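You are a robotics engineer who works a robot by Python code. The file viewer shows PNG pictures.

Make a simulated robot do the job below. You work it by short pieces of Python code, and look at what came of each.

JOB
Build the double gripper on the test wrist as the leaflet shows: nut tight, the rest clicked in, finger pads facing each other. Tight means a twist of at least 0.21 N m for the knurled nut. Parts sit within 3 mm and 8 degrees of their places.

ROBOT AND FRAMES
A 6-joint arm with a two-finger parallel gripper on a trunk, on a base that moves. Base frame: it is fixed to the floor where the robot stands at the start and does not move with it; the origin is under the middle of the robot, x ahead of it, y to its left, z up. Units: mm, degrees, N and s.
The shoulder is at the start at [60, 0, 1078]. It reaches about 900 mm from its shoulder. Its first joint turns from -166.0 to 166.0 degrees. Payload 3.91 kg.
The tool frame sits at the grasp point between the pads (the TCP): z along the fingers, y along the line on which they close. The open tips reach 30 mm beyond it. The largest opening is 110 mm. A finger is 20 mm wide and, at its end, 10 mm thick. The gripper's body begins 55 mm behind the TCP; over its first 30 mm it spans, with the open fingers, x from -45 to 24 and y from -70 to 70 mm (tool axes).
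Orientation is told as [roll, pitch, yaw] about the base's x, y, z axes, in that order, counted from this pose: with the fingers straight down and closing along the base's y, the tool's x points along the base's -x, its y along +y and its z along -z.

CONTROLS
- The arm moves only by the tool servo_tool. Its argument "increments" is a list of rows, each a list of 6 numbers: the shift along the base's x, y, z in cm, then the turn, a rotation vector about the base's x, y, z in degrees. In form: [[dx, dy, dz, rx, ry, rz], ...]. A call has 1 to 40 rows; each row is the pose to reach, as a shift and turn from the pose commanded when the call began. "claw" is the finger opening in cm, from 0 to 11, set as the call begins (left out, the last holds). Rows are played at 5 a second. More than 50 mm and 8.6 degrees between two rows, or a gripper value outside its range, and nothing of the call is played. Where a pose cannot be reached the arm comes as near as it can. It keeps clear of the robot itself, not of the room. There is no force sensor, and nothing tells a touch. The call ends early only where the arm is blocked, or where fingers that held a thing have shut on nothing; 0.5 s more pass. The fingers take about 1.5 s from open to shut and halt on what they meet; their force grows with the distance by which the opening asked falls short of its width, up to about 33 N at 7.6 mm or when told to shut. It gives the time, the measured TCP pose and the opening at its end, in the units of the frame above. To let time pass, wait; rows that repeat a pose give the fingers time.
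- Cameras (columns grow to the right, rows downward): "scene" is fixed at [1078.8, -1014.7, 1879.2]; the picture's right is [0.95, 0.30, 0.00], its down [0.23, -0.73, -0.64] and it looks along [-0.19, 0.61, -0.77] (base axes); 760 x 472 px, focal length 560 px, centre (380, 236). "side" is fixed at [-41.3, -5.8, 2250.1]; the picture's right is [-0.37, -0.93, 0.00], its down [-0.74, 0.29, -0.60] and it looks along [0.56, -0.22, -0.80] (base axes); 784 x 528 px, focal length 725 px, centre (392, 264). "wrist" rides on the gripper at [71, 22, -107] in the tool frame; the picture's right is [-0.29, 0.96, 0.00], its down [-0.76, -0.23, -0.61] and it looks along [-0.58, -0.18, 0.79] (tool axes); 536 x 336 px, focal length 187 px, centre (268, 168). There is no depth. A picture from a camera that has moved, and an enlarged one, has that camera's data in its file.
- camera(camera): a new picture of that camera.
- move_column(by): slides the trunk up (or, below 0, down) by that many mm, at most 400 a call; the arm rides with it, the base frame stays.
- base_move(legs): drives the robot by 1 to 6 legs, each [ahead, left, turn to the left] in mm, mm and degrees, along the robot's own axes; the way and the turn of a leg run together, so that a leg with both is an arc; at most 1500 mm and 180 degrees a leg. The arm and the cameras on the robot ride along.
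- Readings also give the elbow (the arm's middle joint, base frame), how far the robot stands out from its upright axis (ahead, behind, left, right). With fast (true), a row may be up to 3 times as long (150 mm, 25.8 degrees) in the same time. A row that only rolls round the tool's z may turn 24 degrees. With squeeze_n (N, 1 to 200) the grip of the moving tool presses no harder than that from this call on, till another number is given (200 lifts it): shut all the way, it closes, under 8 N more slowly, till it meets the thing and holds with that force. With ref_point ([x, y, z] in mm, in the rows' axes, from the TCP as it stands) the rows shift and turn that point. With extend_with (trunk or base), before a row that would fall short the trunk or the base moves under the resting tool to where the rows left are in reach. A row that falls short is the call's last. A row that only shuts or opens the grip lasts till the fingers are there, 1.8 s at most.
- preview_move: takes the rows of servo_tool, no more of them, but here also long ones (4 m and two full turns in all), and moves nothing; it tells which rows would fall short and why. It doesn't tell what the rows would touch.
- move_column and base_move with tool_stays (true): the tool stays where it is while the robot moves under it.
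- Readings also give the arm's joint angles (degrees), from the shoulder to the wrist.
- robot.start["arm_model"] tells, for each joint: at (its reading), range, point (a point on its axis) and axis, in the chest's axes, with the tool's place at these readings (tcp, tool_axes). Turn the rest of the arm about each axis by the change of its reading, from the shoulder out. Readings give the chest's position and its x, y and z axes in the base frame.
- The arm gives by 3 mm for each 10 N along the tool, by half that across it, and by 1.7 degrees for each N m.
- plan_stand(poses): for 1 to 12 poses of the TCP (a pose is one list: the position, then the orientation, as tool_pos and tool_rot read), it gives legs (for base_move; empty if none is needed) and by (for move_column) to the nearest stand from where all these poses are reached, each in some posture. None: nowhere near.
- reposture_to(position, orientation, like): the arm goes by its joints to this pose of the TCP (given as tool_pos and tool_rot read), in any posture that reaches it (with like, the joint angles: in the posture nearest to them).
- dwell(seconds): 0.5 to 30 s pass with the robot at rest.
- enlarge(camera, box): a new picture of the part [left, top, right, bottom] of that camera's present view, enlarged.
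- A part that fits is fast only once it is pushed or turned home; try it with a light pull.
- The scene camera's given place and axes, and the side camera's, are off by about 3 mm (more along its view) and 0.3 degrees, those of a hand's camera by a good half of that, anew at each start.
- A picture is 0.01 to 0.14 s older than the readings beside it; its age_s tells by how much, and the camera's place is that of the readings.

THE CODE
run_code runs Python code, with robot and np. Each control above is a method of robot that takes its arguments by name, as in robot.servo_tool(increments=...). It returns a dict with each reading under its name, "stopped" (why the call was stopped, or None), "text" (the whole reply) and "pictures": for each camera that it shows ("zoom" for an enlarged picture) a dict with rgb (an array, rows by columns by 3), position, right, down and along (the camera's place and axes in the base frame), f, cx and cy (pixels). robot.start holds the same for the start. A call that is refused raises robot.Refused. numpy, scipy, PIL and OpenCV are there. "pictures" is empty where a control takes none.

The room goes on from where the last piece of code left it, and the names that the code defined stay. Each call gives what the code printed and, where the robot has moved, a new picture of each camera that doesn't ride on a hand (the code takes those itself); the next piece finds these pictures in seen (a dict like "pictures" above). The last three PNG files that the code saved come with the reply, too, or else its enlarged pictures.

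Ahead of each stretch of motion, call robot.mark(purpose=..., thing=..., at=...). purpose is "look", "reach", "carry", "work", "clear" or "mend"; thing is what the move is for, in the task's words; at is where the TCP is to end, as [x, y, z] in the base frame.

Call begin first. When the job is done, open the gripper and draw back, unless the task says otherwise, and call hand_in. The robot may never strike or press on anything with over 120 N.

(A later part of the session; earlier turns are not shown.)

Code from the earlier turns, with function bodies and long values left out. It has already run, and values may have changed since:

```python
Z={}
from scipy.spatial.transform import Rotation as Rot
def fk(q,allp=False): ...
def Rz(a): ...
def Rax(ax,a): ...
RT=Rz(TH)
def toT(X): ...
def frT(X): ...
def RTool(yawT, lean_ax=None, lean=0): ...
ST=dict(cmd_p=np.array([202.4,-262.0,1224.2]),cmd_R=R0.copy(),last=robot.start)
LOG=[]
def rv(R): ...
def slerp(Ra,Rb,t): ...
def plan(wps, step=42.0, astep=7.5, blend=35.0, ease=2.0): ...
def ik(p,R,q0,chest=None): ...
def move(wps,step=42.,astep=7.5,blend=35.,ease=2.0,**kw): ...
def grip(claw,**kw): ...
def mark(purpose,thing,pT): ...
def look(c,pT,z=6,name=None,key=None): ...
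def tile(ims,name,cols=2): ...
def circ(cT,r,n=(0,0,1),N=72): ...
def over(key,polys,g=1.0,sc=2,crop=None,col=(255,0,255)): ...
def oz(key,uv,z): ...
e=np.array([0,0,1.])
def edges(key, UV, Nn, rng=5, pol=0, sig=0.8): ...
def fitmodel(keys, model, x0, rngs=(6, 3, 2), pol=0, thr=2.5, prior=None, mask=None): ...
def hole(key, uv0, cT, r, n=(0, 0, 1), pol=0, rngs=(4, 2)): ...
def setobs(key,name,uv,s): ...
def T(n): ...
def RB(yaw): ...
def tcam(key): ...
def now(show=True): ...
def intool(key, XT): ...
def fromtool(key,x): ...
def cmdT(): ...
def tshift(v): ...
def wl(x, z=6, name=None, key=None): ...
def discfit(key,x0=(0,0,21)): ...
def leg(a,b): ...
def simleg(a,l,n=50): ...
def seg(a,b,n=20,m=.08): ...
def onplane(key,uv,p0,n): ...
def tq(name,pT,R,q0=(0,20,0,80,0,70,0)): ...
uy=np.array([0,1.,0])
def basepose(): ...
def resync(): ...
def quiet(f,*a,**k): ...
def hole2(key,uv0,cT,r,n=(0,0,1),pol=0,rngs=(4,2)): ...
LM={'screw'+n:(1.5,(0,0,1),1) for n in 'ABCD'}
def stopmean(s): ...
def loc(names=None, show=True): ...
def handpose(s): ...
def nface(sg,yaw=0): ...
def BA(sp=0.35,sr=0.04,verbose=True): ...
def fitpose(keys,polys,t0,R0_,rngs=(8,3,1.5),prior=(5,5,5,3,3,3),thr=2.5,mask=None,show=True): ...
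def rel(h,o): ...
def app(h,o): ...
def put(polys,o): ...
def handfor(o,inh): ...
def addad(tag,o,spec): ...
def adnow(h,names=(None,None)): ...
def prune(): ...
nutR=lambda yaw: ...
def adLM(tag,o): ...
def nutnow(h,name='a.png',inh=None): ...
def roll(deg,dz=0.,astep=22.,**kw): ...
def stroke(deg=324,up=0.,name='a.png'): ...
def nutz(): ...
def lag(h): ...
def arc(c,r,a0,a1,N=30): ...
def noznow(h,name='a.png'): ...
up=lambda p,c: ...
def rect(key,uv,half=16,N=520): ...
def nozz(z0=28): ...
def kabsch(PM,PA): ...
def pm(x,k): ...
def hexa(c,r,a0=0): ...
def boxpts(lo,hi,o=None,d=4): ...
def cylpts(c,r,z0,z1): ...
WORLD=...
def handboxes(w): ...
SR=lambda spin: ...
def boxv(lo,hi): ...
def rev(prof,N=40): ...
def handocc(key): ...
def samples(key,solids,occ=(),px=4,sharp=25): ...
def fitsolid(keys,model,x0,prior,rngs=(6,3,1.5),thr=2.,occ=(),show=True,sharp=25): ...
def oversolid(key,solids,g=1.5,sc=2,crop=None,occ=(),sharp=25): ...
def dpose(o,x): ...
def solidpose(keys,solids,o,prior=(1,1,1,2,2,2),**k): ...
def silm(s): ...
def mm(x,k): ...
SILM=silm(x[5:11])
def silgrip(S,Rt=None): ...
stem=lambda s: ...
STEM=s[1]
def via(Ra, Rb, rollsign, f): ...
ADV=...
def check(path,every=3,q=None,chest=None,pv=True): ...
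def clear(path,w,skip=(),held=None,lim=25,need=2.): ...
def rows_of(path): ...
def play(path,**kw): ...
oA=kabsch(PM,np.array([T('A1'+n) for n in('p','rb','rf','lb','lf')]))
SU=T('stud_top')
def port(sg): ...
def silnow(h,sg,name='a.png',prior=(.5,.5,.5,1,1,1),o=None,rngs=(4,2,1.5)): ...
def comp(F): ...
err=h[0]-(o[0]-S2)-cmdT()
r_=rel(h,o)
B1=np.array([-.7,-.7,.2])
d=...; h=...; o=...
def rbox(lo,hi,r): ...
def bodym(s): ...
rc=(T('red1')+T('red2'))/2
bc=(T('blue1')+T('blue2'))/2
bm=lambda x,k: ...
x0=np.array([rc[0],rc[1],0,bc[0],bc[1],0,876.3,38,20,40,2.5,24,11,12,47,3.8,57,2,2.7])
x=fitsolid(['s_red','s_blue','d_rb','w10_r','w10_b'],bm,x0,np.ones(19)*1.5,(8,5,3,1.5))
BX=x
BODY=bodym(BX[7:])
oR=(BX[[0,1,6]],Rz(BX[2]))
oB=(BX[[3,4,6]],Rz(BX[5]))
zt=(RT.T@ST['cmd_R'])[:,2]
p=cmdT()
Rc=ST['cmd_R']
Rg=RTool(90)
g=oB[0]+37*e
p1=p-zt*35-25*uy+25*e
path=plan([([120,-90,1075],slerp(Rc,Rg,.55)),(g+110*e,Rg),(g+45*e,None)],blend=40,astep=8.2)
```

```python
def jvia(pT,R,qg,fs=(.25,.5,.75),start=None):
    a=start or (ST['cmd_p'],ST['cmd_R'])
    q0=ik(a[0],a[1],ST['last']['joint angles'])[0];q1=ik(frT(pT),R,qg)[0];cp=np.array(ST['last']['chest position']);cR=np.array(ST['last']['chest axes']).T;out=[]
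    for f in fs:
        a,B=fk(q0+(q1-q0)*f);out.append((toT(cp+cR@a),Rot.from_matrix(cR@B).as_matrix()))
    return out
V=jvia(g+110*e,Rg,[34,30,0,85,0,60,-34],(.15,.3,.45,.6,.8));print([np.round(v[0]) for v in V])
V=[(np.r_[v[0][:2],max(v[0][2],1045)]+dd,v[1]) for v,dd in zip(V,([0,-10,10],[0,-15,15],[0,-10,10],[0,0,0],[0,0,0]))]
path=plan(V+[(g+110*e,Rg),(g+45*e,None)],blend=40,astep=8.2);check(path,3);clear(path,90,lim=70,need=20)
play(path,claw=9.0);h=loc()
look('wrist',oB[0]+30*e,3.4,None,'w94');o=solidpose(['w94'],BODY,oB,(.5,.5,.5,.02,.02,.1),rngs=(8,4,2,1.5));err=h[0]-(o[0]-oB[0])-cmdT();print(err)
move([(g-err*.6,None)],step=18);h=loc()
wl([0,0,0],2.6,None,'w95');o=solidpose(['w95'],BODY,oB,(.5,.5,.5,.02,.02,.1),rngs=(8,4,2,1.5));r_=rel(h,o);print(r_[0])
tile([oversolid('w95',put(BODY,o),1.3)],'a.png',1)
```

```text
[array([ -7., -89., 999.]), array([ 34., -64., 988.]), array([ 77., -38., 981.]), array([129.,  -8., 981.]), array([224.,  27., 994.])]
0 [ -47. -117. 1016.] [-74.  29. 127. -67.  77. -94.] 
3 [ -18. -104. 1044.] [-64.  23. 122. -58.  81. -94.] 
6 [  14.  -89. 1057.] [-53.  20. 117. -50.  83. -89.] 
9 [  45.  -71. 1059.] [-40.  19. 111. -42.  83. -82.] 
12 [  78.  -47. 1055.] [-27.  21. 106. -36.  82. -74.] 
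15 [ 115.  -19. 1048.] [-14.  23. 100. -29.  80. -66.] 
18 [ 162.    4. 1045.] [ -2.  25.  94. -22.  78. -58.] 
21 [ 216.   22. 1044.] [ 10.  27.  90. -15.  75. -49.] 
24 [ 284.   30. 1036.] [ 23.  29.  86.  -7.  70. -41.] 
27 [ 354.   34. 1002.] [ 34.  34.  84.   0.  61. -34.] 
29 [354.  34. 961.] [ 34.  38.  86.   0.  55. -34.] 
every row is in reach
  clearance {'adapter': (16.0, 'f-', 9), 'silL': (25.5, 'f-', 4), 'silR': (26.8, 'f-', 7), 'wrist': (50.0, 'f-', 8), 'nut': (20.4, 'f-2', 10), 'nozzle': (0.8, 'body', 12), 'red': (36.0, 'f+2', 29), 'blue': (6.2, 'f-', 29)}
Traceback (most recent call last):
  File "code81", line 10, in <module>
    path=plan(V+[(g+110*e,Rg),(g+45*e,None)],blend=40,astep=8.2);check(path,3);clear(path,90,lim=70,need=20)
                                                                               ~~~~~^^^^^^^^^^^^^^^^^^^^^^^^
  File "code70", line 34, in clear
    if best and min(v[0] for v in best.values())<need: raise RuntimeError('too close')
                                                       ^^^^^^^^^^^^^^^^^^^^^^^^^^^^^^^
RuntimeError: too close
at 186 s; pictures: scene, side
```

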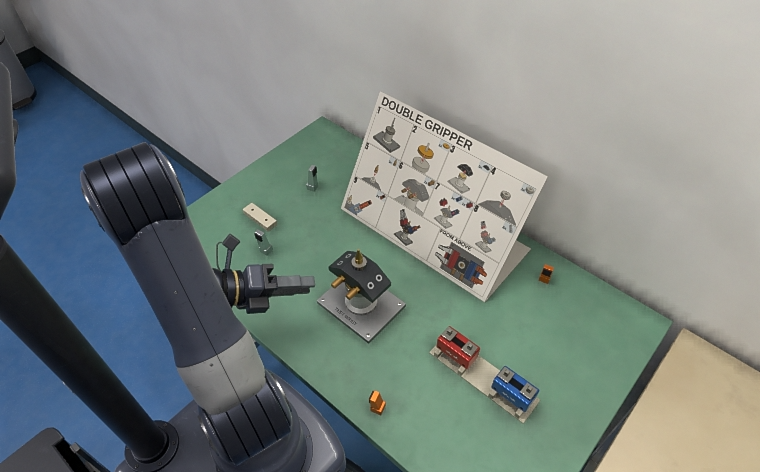

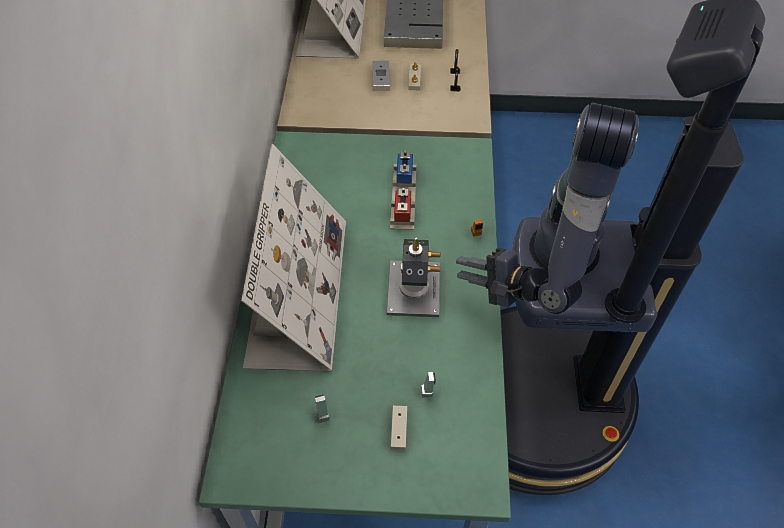

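```python
V=[(np.array(q_,float),v[1]) for v,q_ in zip(V,([-5,-110,1060],[40,-95,1080],[90,-70,1085],[145,-40,1078],[235,5,1058]))]
path=plan(V+[(g+110*e,Rg),(g+45*e,None)],blend=40,astep=8.2);check(path,6);clear(path,90,['blue'],lim=70,need=20)
play(path,claw=9.0);h=loc()
look('wrist',oB[0]+30*e,3.4,None,'w94');o=solidpose(['w94'],BODY,oB,(.5,.5,.5,.02,.02,.1),rngs=(8,4,2,1.5));err=h[0]-(o[0]-oB[0])-cmdT();print(err)
move([(g-err*.6,None)],step=18);h=loc()
wl([0,0,0],2.6,None,'w95');o=solidpose(['w95'],BODY,oB,(.5,.5,.5,.02,.02,.1),rngs=(8,4,2,1.5));r_=rel(h,o);print(r_[0])
tile([oversolid('w95',put(BODY,o),1.3)],'a.png',1)
```

```text
0 [ -47. -117. 1017.] [-74.  29. 127. -66.  78. -94.] 
6 [  17. -103. 1070.] [-54.  16. 118. -48.  85. -90.] 
12 [  90.  -70. 1084.] [-27.  14. 108. -35.  85. -76.] 
18 [ 176.  -24. 1071.] [  0.  19.  98. -22.  80. -60.] 
24 [ 290.   18. 1043.] [ 24.  27.  88.  -7.  71. -43.] 
29 [354.  34. 961.] [ 34.  38.  86.   0.  55. -34.] 
every row is in reach
  clearance {'adapter': (40.4, 'f-', 7), 'silL': (33.3, 'f-', 3), 'wrist': (65.3, 'f-', 4), 'silR': (44.8, 'f-', 6), 'nut': (45.4, 'f-', 7), 'nozzle': (31.3, 'body', 12), 'red': (36.0, 'f+2', 29)}
#94 t=193.2 at [355.64  36.39 960.9 ] err [1.48 2.08 0.2 ] rot [-0.2  -0.2   0.05] w 90.3 q [33.4, 38.5, 0.0, 86.2, -0.3, 55.4, -33.2] 
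  LOC [] cost 0.0 TCP [355.12  35.81 960.48] err [ 0.96  1.51 -0.23] rot [-0.17 -0.17 -0.04]
  solid [ 0.68  0.72  0.24 -0.   -0.    0.09] res 0.24 {'w94': 583}
[ 0.27  0.78 -0.46]
#95 t=194.7 at [353.59  33.38 914.3 ] err [-0.41 -0.45 -1.68] rot [-0.2  -0.1   0.05] w 90.3 q [33.4, 43.3, 0.0, 88.0, -0.3, 48.9, -33.1] 
  LOC [] cost 0.0 TCP [353.69  32.5  914.43] err [-0.31 -1.33 -1.55] rot [-0.24 -0.15 -0.  ]
  solid [ 0.31 -0.94 -0.01 -0.   -0.    0.09] res 0.31 {'w95': 527}
[-1.01 -0.69 35.73]
at 195 s; pictures: scene, side, a.png
```

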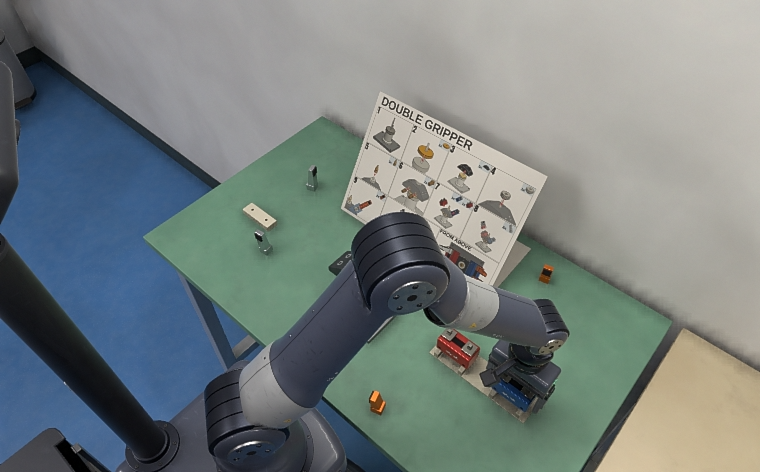

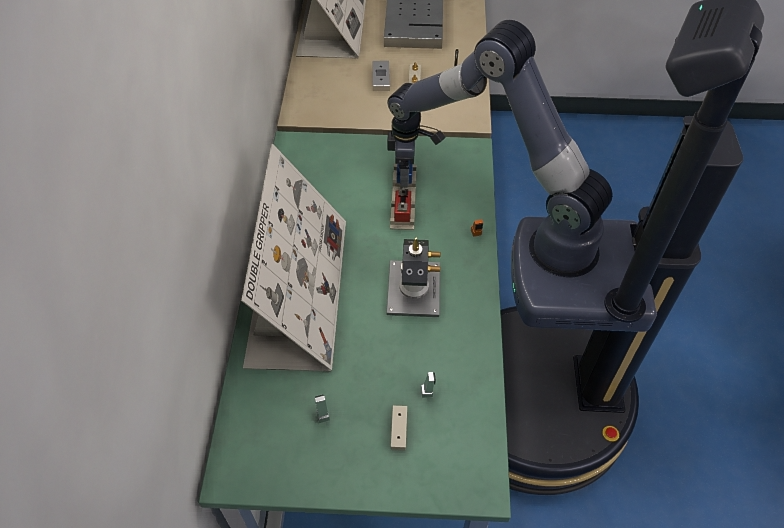

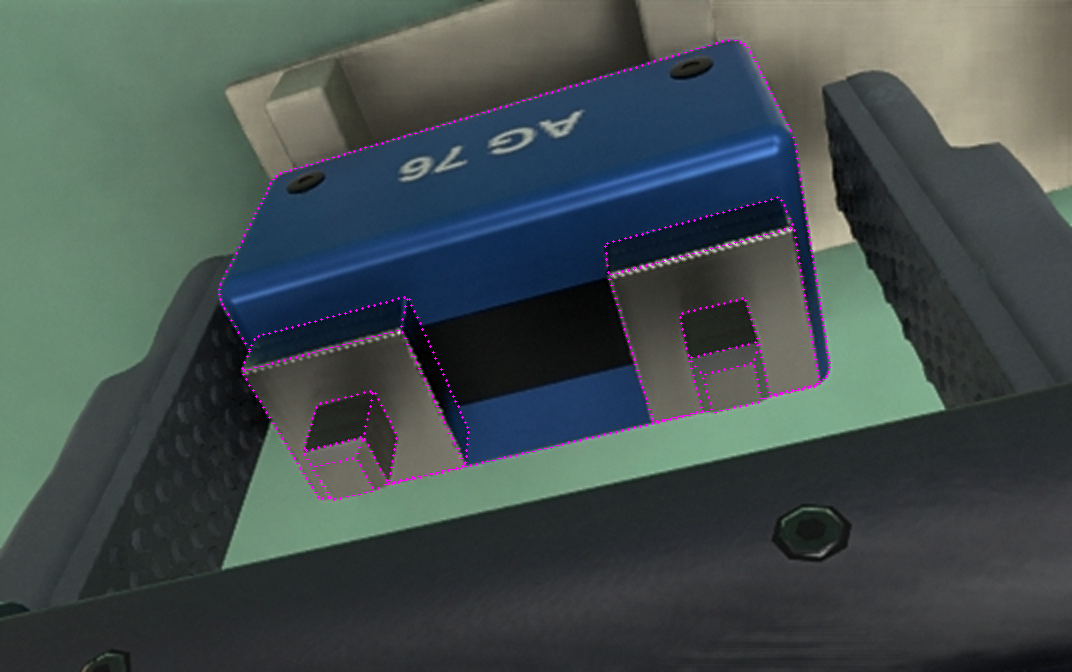

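```python
def seatB(sg): return oA[0]+oA[1]@np.array([40.98*sg,0,-13.35]),oA[1]@Rax(uy,35*sg)@Rz(-90*sg)
grip(0,squeeze_n=200);h=loc();wl([0,0,0],2.6,None,'w96');o=solidpose(['w96'],BODY,app(h,(r_[0]*[1,0,1],r_[1])),(.5,.5,.5,.3,.3,.3),rngs=(6,3,1.5));BH=rel(h,o);print(BH[0])
del WORLD['blue']
sB=seatB(1);n=sB[1][:,2];t,R=handfor((sB[0]+22*n,sB[1]),BH);p=cmdT();Rc=ST['cmd_R'];Rg=RT@R
mark('carry','blue gripper body',t-22*n)
path=plan([(p+50*e,None),([300,25,1060],slerp(Rc,Rg,.4)),(t+50*n,Rg),(t,None)],blend=30,astep=8,step=36);check(path,4);clear(path,76,held=([-21,-38,-20],[21,38,50]),lim=50,need=4)
play(path);h=loc()
def bodynow(h,sg,name='a.png',o=None,model=None,prior=(.5,.5,.5,.5,.5,.5)):
    sB=seatB(sg);k='wB%d'%(len(LOG)-1);wl([5,0,10],2.6,None,k);c=sB[0]+15*sB[1][:,2];look('scene',c,6,None,'sN');look('side',c,6,None,'dN')
    oc=[ADV]+OCC;o=solidpose([k,'sN','dN'],model or BODY,o or app(h,BH),prior,rngs=(5,3,1.5),occ=oc)
    r_=rel(sB,o);print('  in hand',rel(h,o)[0],'off seat',r_[0],'rot',rv(r_[1]))
    M=put(model or BODY,o)
    tile([oversolid(k,M,1.4,2,(90,0,450,336),oc),oversolid('sN',M,1.4,2,(200,68,560,404),oc),oversolid('dN',M,1.4,2,(212,96,572,432),oc)],name,3)
    return o,r_
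OCC=[SU*[1,1,0]+rev([(15,1001),(15,1013)]),SU*[1,1,0]+rev([(7.7,1013),(7.7,1030),(2.3,1049.5)])]
o,r_=bodynow(h,1)
```

```text
#96 t=195.7 at [353.95  34.53 914.3 ] err [-0.05  0.7  -1.68] rot [ 0.    0.2  -0.05] w 76.2 q [33.7, 43.2, 0.0, 87.9, 0.3, 48.9, -33.7] 
  LOC [] cost 0.0 TCP [354.17  33.95 914.68] err [ 0.17  0.12 -1.3 ] rot [ 0.03  0.23 -0.11]
  solid [ 0.04  0.18 -0.19 -0.32 -0.23  0.13] res 0.37 {'w96': 506}
[-1.2  -0.04 35.92]
0 [354.  34. 927.] [ 33.  42.  88.   0.  50. -33.] 
4 [ 324.   29. 1019.] [ 32.  34.  82.   4.  72. -14.] 
8 [ 253.   19. 1063.] [29. 29. 83. 13. 84. 15.] 
12 [ 149.    5. 1071.] [23. 22. 95. 27. 80. 45.] 
16 [  73.   -2. 1033.] [ 14.  22. 105.  37.  68.  57.] 
every row is in reach
  clearance {'red': (33.7, 'held', 3), 'table': (17.3, 'held', 0), 'adapter': (8.0, 'held', 16), 'nut': (12.4, 'held', 16), 'nozzle': (21.8, 'held', 16), 'wrist': (34.6, 'held', 16), 'silR': (24.6, 'held', 16)}
#97 t=199.5 at [  72.1    -2.41 1033.3 ] err [-0.42 -0.56  0.21] rot [0.19 0.11 0.  ] w 76.2 q [14.6, 21.8, 0.0, 105.1, 36.9, 67.7, 56.9] 
  LOC ['screwD', 'A1p', 'A1lb'] cost 2.2 TCP [  71.87   -2.82 1033.09] err [-0.64 -0.97 -0.  ] rot [0.11 0.04 0.02]
  solid [-0.05 -0.1  -0.05 -0.13  0.14  0.05] res 0.29 {'wB97': 511, 'sN': 26, 'dN': 333}
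  in hand [-1.18 -0.15 35.99] off seat [ 1.02 -0.56 21.56] rot [-0.18 -0.06  0.05]
at 200 s; pictures: scene, side
```

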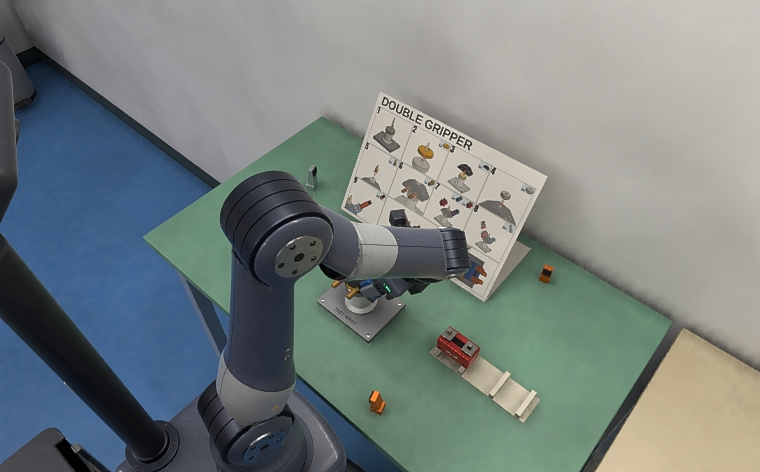

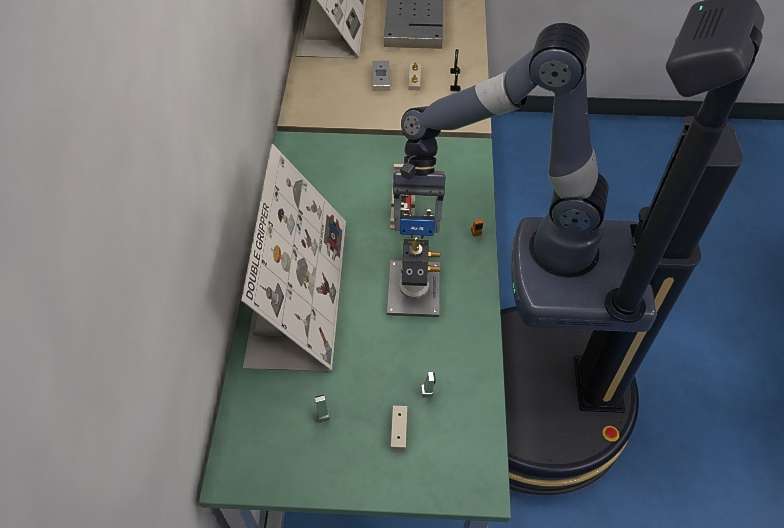

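```python
def bodynow(h,sg,name='a.png',o=None,model=None,prior=(.5,.5,.5,.5,.5,.5),rngs=(5,3,1.5)):
    sB=seatB(sg);k='wB%d'%(len(LOG)-1);wl([5,0,10],2.6,None,k);c=sB[0]+15*sB[1][:,2];look('scene',c,6,None,'sN');look('side',c,6,None,'dN')
    oc=[ADV]+OCC;kf='dN' if sg>0 else 'sN';o=solidpose([k,kf],model or BODY,o or app(h,BH),prior,rngs=rngs,occ=oc)
    r_=rel(sB,o);print('  in hand',rel(h,o)[0],'off seat',r_[0],'rot',rv(r_[1]))
    M=put(model or BODY,o)
    tile([oversolid(k,M,1.4,2,(90,0,450,336),oc),oversolid('sN',M,1.4,2,(200,68,560,404),oc) if sg<0 else oversolid('dN',M,1.4,2,(212,96,572,432),oc)],name,2)
    return o,r_
o,r_=bodynow(h,1)
dow=lambda s:[rev([(s[0],0),(s[0],-s[1]+1),(s[0]-1,-s[1])])+[g_*s[2],0,0] for g_ in(-1,1)]
s=fitsolid(['dN'],lambda x,k:put(dow(x),o),[3,10,12],np.array([.3,2,.3]),(6,3,1.5),occ=[ADV]+OCC+put(BODY,o));DOW=s[1]
tile([over('dN',[],1.4,5,(322,220,462,320)),oversolid('dN',put(dow(s),o),1.4,5,(322,220,462,320),[ADV]+OCC+put(BODY,o))],'b.png')
```

```text
solid [-0.05 -0.09 -0.03 -0.14  0.16  0.02] res 0.29 {'wB97': 509, 'dN': 331}
  in hand [-1.17 -0.14 35.97] off seat [ 1.01 -0.57 21.57] rot [-0.19 -0.05  0.02]
  solid [ 2.87 11.69 11.92] res 0.22 {'dN': 16}
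at 200 s; pictures: a.png, b.png
```

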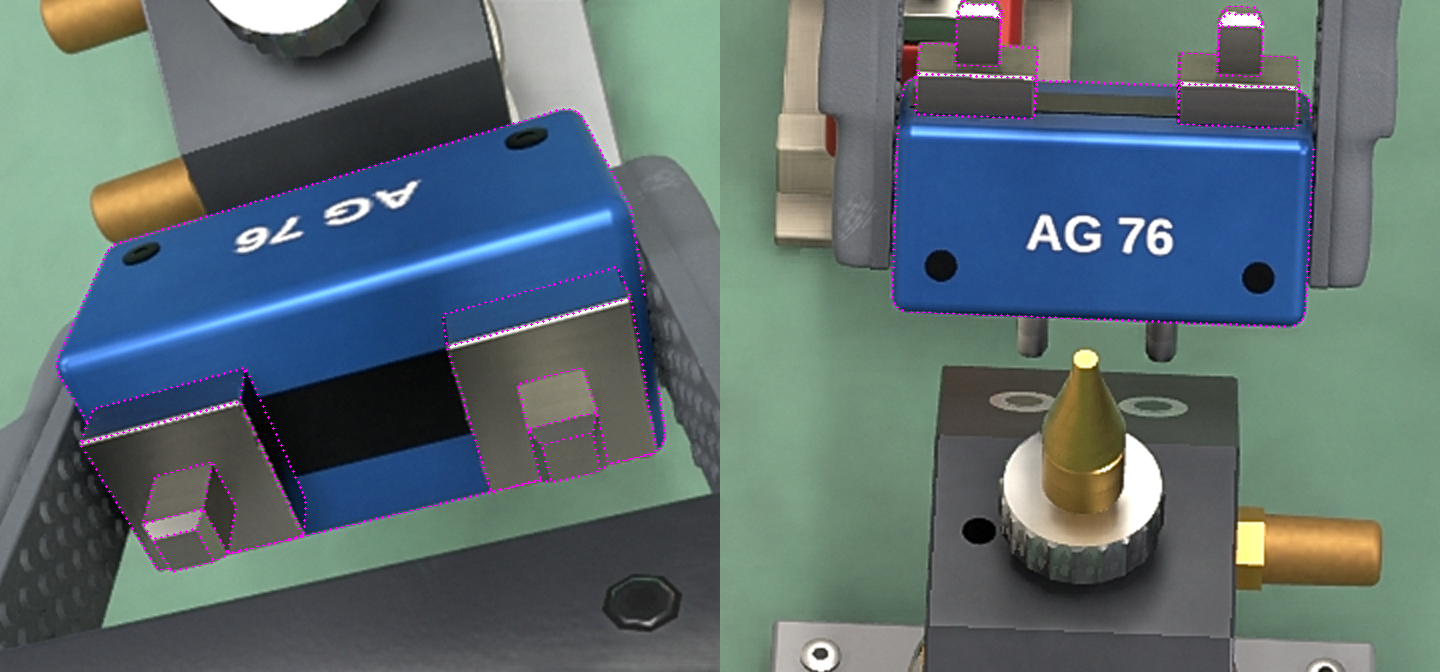

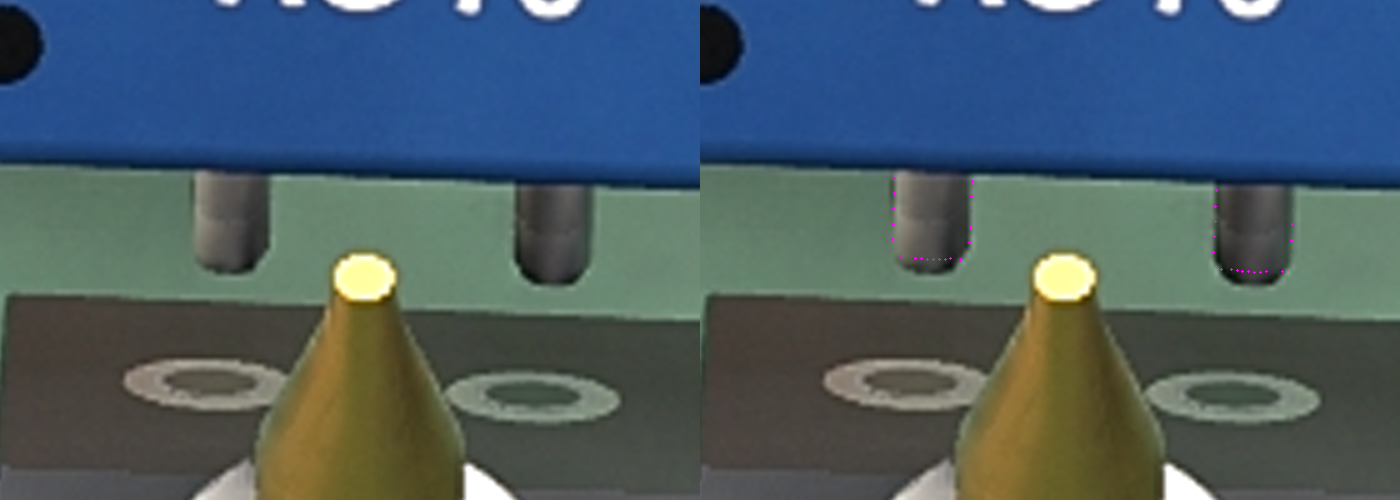

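```python
DOW=12.;BODYF=BODY+dow([2.87,12,12])
def toward(seat,r_,depth,gain=.75): return cmdT()+seat[1]@np.array([-gain*r_[0][0],-gain*r_[0][1],depth-r_[0][2]])
BH=rel(h,o)
move([(toward(sB,r_,13.8),None)],step=4);h=loc();o,r_=bodynow(h,1,'a.png',model=BODYF);B1=h[0]-cmdT()
if np.hypot(*r_[0][:2])<.8:
    mark('work','blue gripper body',h[0]-r_[0][2]*n)
    move([(toward(sB,r_,r_[0][2]-.6),None),(toward(sB,r_,1),None)],step=3,blend=.3);h=loc();o,r_=bodynow(h,1,'b.png',model=BODYF)
```

```text
#98 t=200.6 at [  68.13    0.08 1027.  ] err [-0.28  1.16  0.52] rot [0.19 0.11 0.  ] w 76.2 q [14.0, 22.6, 0.0, 105.3, 37.3, 66.6, 56.6] 
  LOC ['screwD', 'A1p', 'A1lb'] cost 0.2 TCP [  68.74   -1.21 1026.81] err [ 0.33 -0.13  0.33] rot [ 0.09 -0.01  0.07]
  solid [-0.02 -0.01 -0.08  0.06  0.01  0.02] res 0.28 {'wB98': 513, 'dN': 349}
  in hand [-1.2  -0.15 36.05] off seat [-0.55  0.53 14.55] rot [-0.15 -0.06  0.09]
#99 t=202.3 at [  61.19   -2.04 1016.5 ] err [ 0.87 -0.57  0.9 ] rot [0.19 0.11 0.1 ] w 76.2 q [13.0, 23.6, 0.0, 106.5, 38.6, 64.4, 55.8] 
  LOC ['screwD', 'A1p', 'A1lb'] cost 2.4 TCP [  61.16   -1.96 1016.61] err [ 0.85 -0.49  1.01] rot [0.2  0.17 0.02]
  solid [-0.07 -0.06 -0.22  0.03  0.1   0.03] res 0.33 {'wB99': 521, 'dN': 323}
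  in hand [-1.24 -0.19 36.19] off seat [0.19 0.08 1.71] rot [-0.43  0.03  0.11]
at 202 s; pictures: scene, side, a.png, b.png
```

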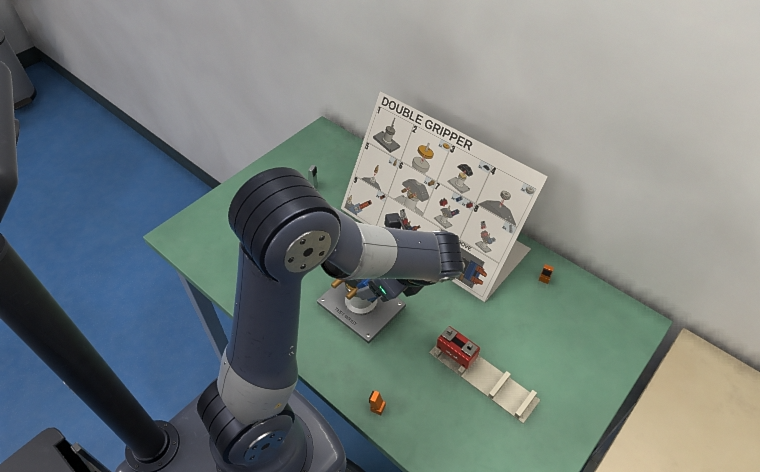

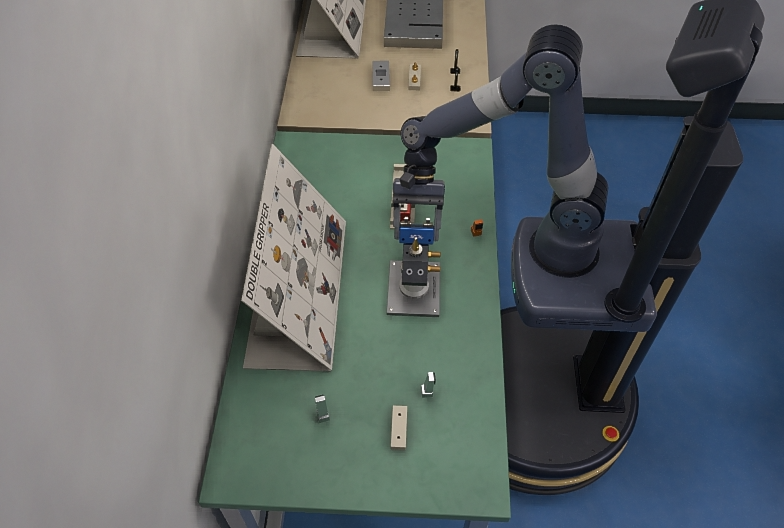

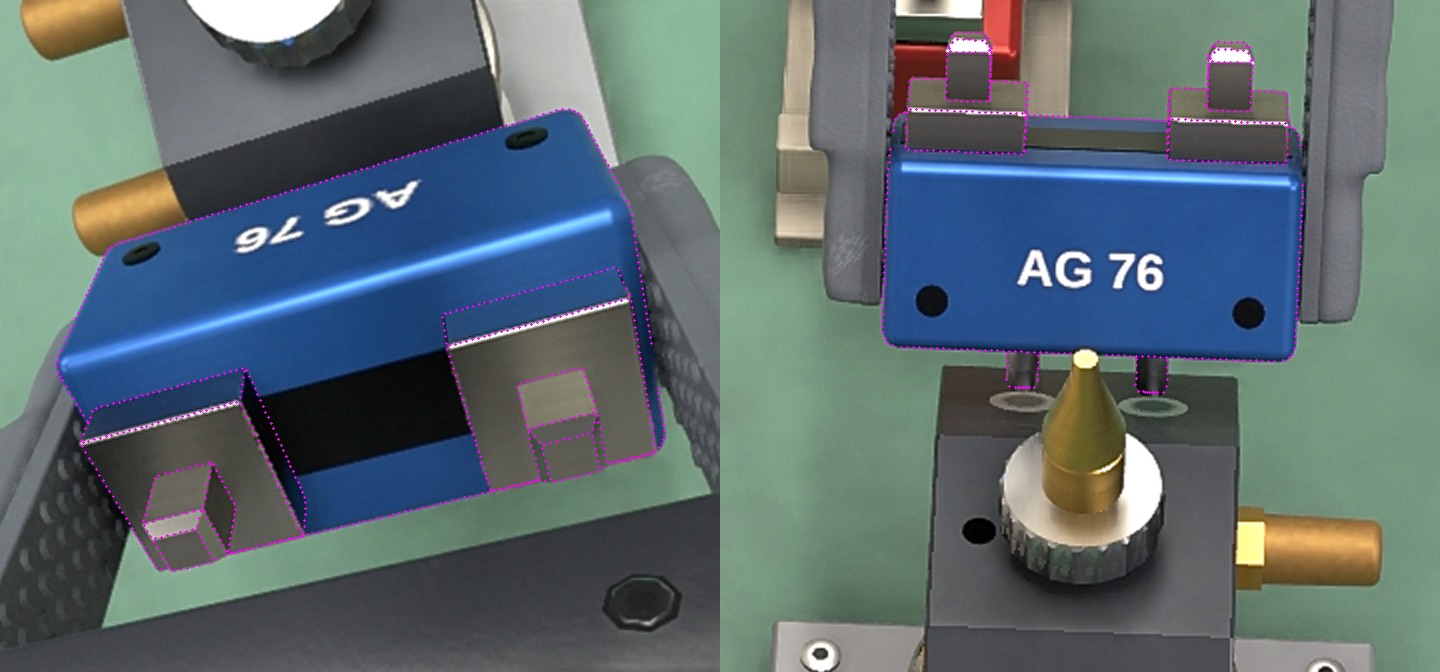

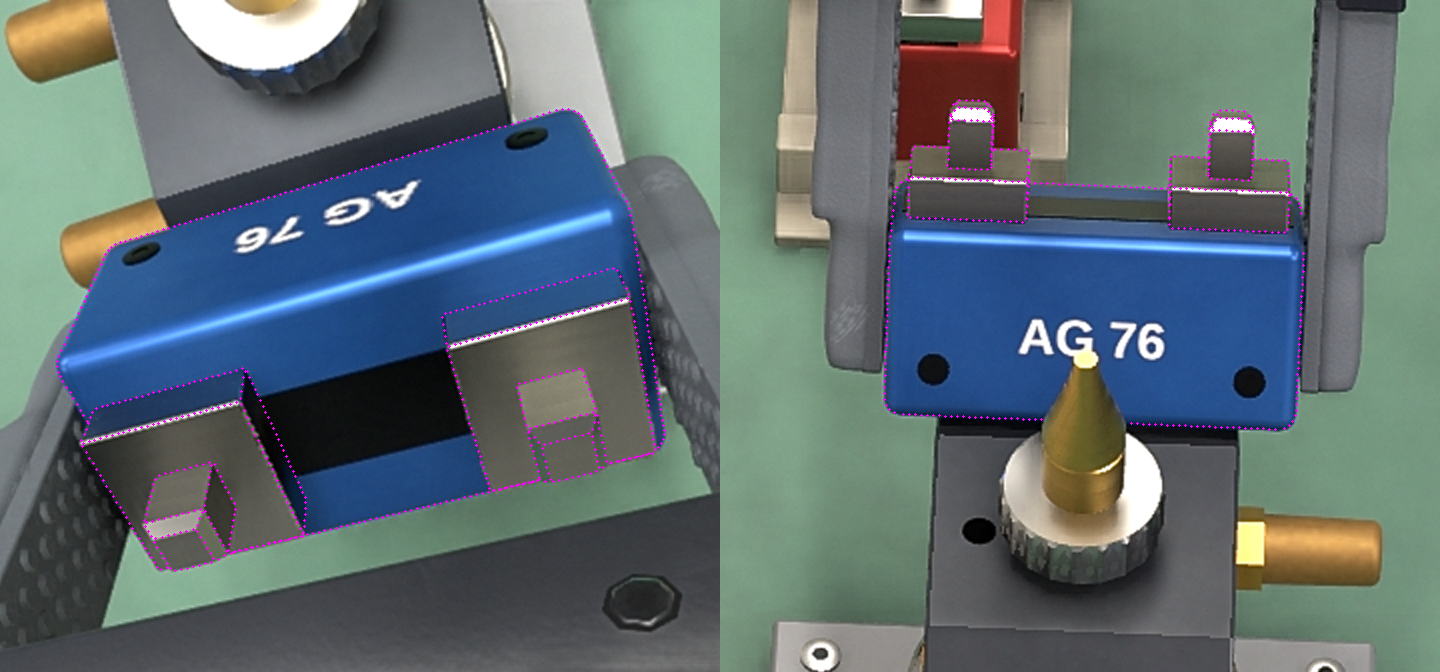

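```python
B1=np.array([.1,-.4,.2])
move([(h[0]-r_[0][2]*n-B1+comp(-22*n),None)],step=3);h=loc();o,r_=bodynow(h,1,'a.png',model=BODYF,rngs=(8,4,2,1.5))
if r_[0][2]<.5:
    BH=rel(h,o);move([(h[0]-B1+comp(9*n),None)],step=4);h=loc();o,r_=bodynow(h,1,'b.png',model=BODYF)
```

```text
#100 t=203.4 at [  60.54   -0.58 1016.3 ] err [4.23 0.97 6.7 ] rot [0.19 0.01 0.  ] w 76.2 q [12.5, 23.8, 0.0, 106.4, 38.5, 64.0, 56.1] 
  LOC ['screwD', 'A1p', 'A1lb'] cost 3.3 TCP [  60.14   -1.81 1015.59] err [ 3.84 -0.26  5.99] rot [0.17 0.05 0.02]
  solid [ 0.02  0.01  0.    0.06 -0.03  0.02] res 0.30 {'wB100': 511, 'dN': 327}
  in hand [-1.18 -0.13 35.96] off seat [-0.02 -0.15  0.52] rot [-0.17  0.04  0.11]
at 203 s; pictures: scene, side, a.png
```

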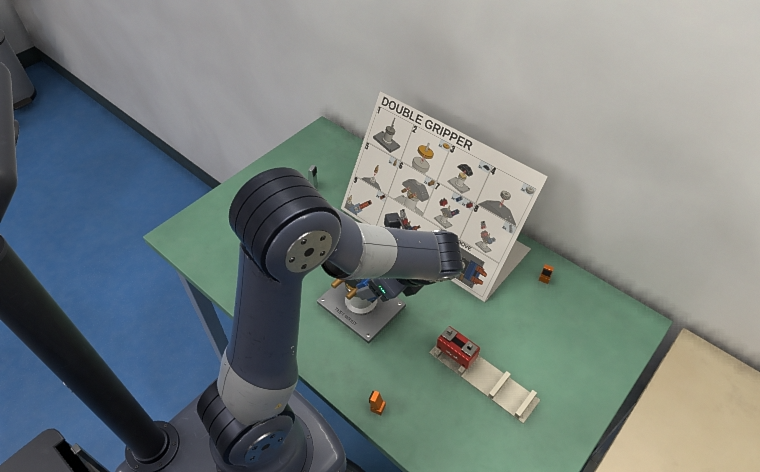

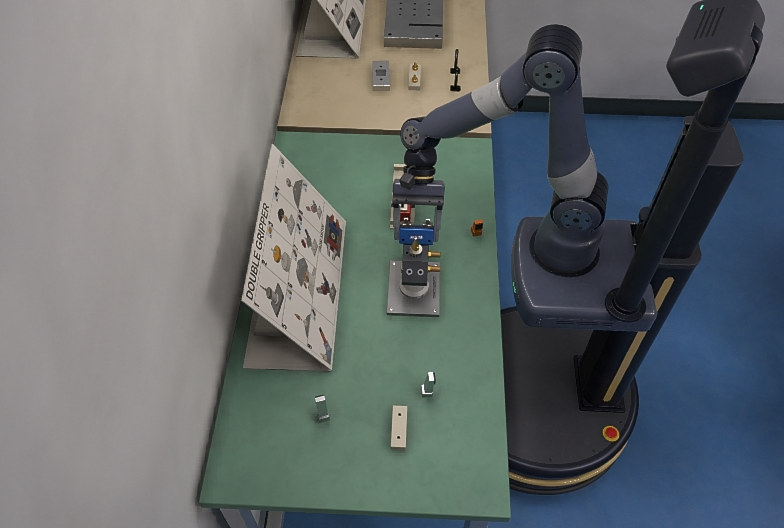

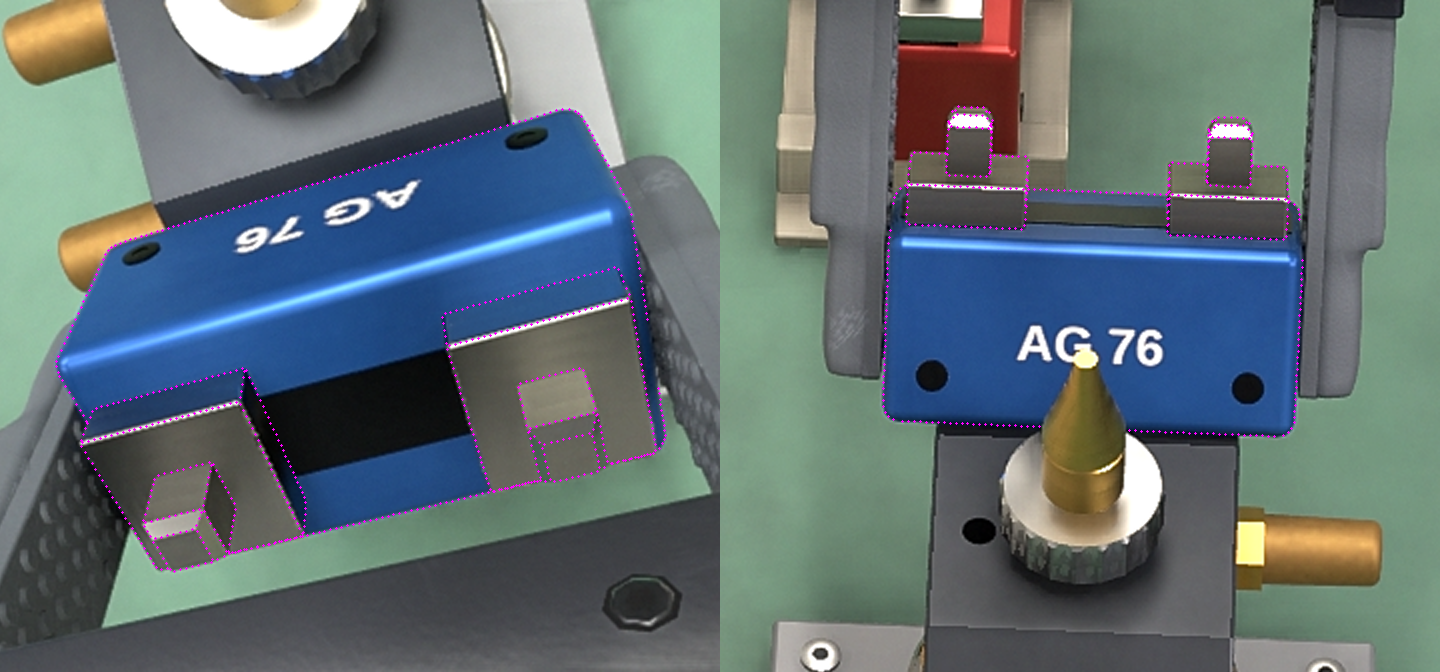

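```python
move([(h[0]-B1+comp(-31*n),None)],step=3);h=loc();o,r_=bodynow(h,1,'a.png',model=BODYF,o=o,rngs=(8,4,2,1.5))
BH=rel(h,o);move([(h[0]-B1+comp(9*n),None)],step=5);h=loc();o,r_=bodynow(h,1,'a.png',model=BODYF)
```

```text
#101 t=204.1 at [  60.54   -0.58 1016.3 ] err [5.82 0.81 8.54] rot [0.19 0.01 0.  ] w 76.2 q [12.4, 23.8, 0.0, 106.4, 38.5, 64.0, 56.2] 
  LOC ['screwD', 'A1p', 'A1lb'] cost 3.7 TCP [  60.13   -1.81 1015.59] err [ 5.41 -0.41  7.82] rot [0.16 0.05 0.03]
  solid [ 0.   -0.01  0.01  0.01 -0.03  0.02] res 0.30 {'wB101': 510, 'dN': 327}
  in hand [-1.18 -0.13 35.94] off seat [-0.   -0.16  0.53] rot [-0.14  0.03  0.13]
#102 t=205.3 at [  60.54   -0.58 1016.3 ] err [-1.04  0.83 -1.3 ] rot [0.11 0.01 0.06] w 76.2 q [12.8, 23.6, 0.0, 106.4, 38.4, 64.3, 56.0] 
  LOC ['screwD', 'A1p', 'A1lb'] cost 2.9 TCP [  60.14   -1.76 1015.6 ] err [-1.43 -0.35 -2.  ] rot [0.13 0.04 0.06]
  solid [ 0.    0.01  0.01  0.01  0.02 -0.01] res 0.32 {'wB102': 511, 'dN': 327}
  in hand [-1.18 -0.12 35.93] off seat [-0.03 -0.16  0.56] rot [-0.15  0.    0.14]
at 205 s; pictures: scene, side, a.png
```

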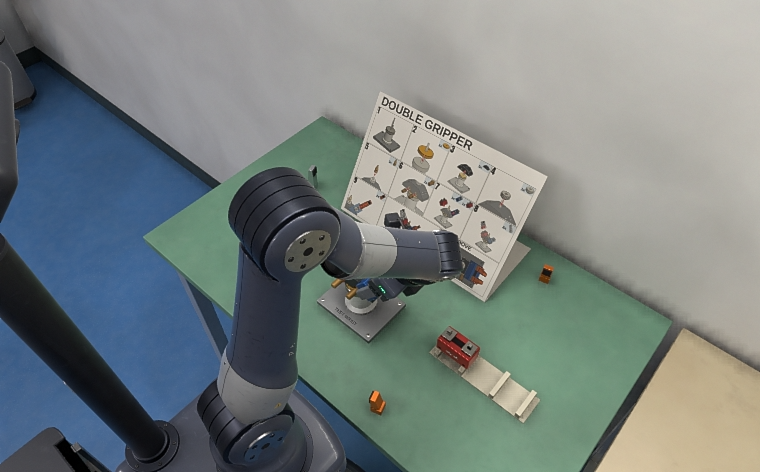

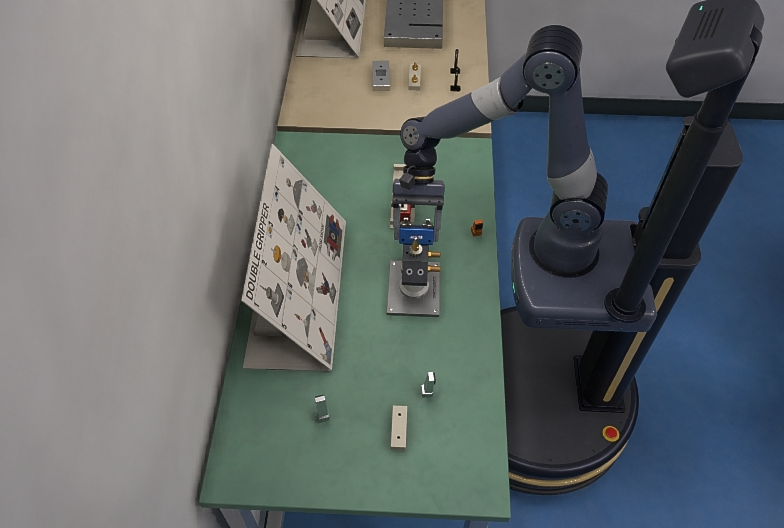

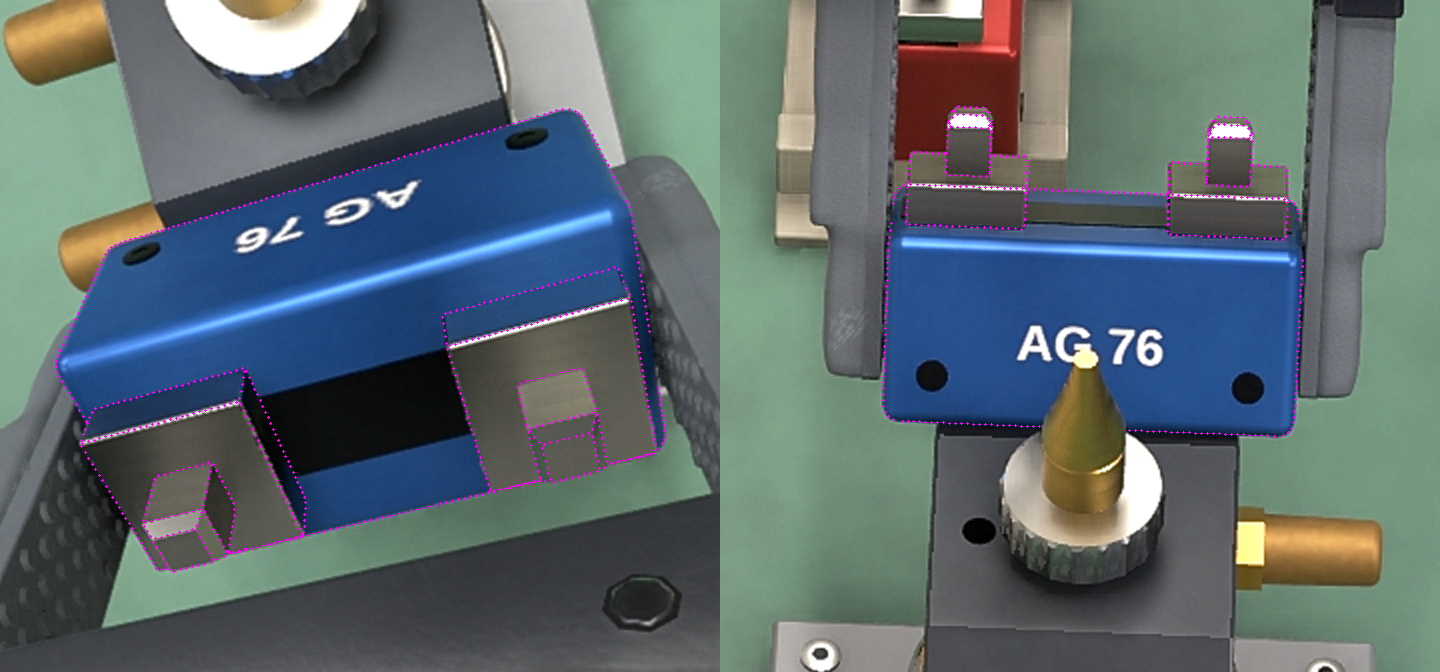

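```python
oBlue=o
def bodypts(o): return np.concatenate([boxpts([-38,-20,0],[38,20,36],o,3)]+[boxpts([g_*24-11,-12,36],[g_*24+11,12,44],o,3) for g_ in(-1,1)]+[boxpts([g_*24-4,-4,44],[g_*24+4,4,55],o,3) for g_ in(-1,1)])
WORLD['blueM']=bodypts(oBlue);OCC+=put(BODY,oBlue)
for k in('A1rb','A1rf'): del LM[k]
p=cmdT();Rc=ST['cmd_R'];Rg=RTool(90);g=oR[0]+37*e
mark('clear','blue gripper body',p+70*n)
grip(9.0)
mark('reach','red gripper body',g)
path=plan([(p+75*n,None),([180,20,1070],slerp(Rc,Rg,.6)),(g+110*e,Rg),(g+45*e,None)],blend=22,astep=8.2);check(path,4);clear(path,90,lim=50,need=5)
play(path);h=loc()
look('wrist',oR[0]+30*e,3.4,None,'w104');o=solidpose(['w104'],BODY,oR,(.5,.5,.5,.02,.02,.1),rngs=(8,4,2,1.5));err=h[0]-(o[0]-oR[0])-cmdT();print(err)
move([(g-err*.5,None)],step=18);h=loc()
wl([0,0,0],2.6,None,'w105');o=solidpose(['w105'],BODY,oR,(.5,.5,.5,.02,.02,.1),rngs=(8,4,2,1.5));r_=rel(h,o);print(r_[0])
look('side',[0,0,1010],6,None,'d105');look('scene',[0,0,1010],6,None,'s105')
tile([oversolid('w105',put(BODY,o),1.3,1),Z['d105']['rgb']],'a.png',2)
```

```text
#103 t=205.9 at [  61.33   -1.87 1017.6 ] err [-0.24 -0.46  0.  ] rot [0.11 0.01 0.06] w 89.8 q [12.9, 23.5, 0.0, 106.2, 38.2, 64.6, 56.2] 
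0 [  69.   -1. 1028.] [ 14.  22. 105.  37.  67.  57.] 
4 [ 131.    6. 1076.] [19. 21. 94. 25. 80. 44.] 
8 [ 171.   18. 1070.] [18. 23. 90. 13. 79. 19.] 
12 [ 208.   29. 1041.] [18. 24. 92.  3. 68. -7.] 
16 [224.  34. 961.] [ 18.  31.  98.   0.  50. -18.] 
every row is in reach
  clearance {'adapter': (27.7, 'f-', 0), 'nut': (48.2, 'f-', 0), 'silR': (39.5, 'f-', 0), 'blueM': (6.5, 'f-', 0), 'red': (6.3, 'f-', 16)}
#104 t=209.7 at [225.6  33.1 959.7] err [ 1.35 -1.03 -1.  ] rot [-0.5  -0.1   0.05] w 89.8 q [18.2, 31.8, 0.0, 97.9, -0.1, 50.7, -18.1] 
  LOC [] cost 0.0 TCP [226.26  33.23 959.65] err [ 2.   -0.9  -1.05] rot [-0.49 -0.01  0.02]
  solid [ 1.05 -0.65 -0.33 -0.    0.    0.01] res 0.26 {'w104': 578}
[ 0.95 -0.25 -0.72]
#105 t=211.1 at [222.96  35.09 914.8 ] err [-0.82  0.84 -1.26] rot [-0.5   0.   -0.15] w 89.8 q [17.9, 37.3, 0.0, 99.3, -0.1, 43.8, -17.8] 
  LOC ['screwB'] cost 0.5 TCP [223.17  34.27 915.25] err [-0.61  0.02 -0.81] rot [-0.47  0.04 -0.08]
  solid [-0.17 -0.13 -0.01 -0.   -0.   -0.01] res 0.26 {'w105': 539}
[-0.03 -0.94 36.56]
at 211 s; pictures: scene, side, a.png
```

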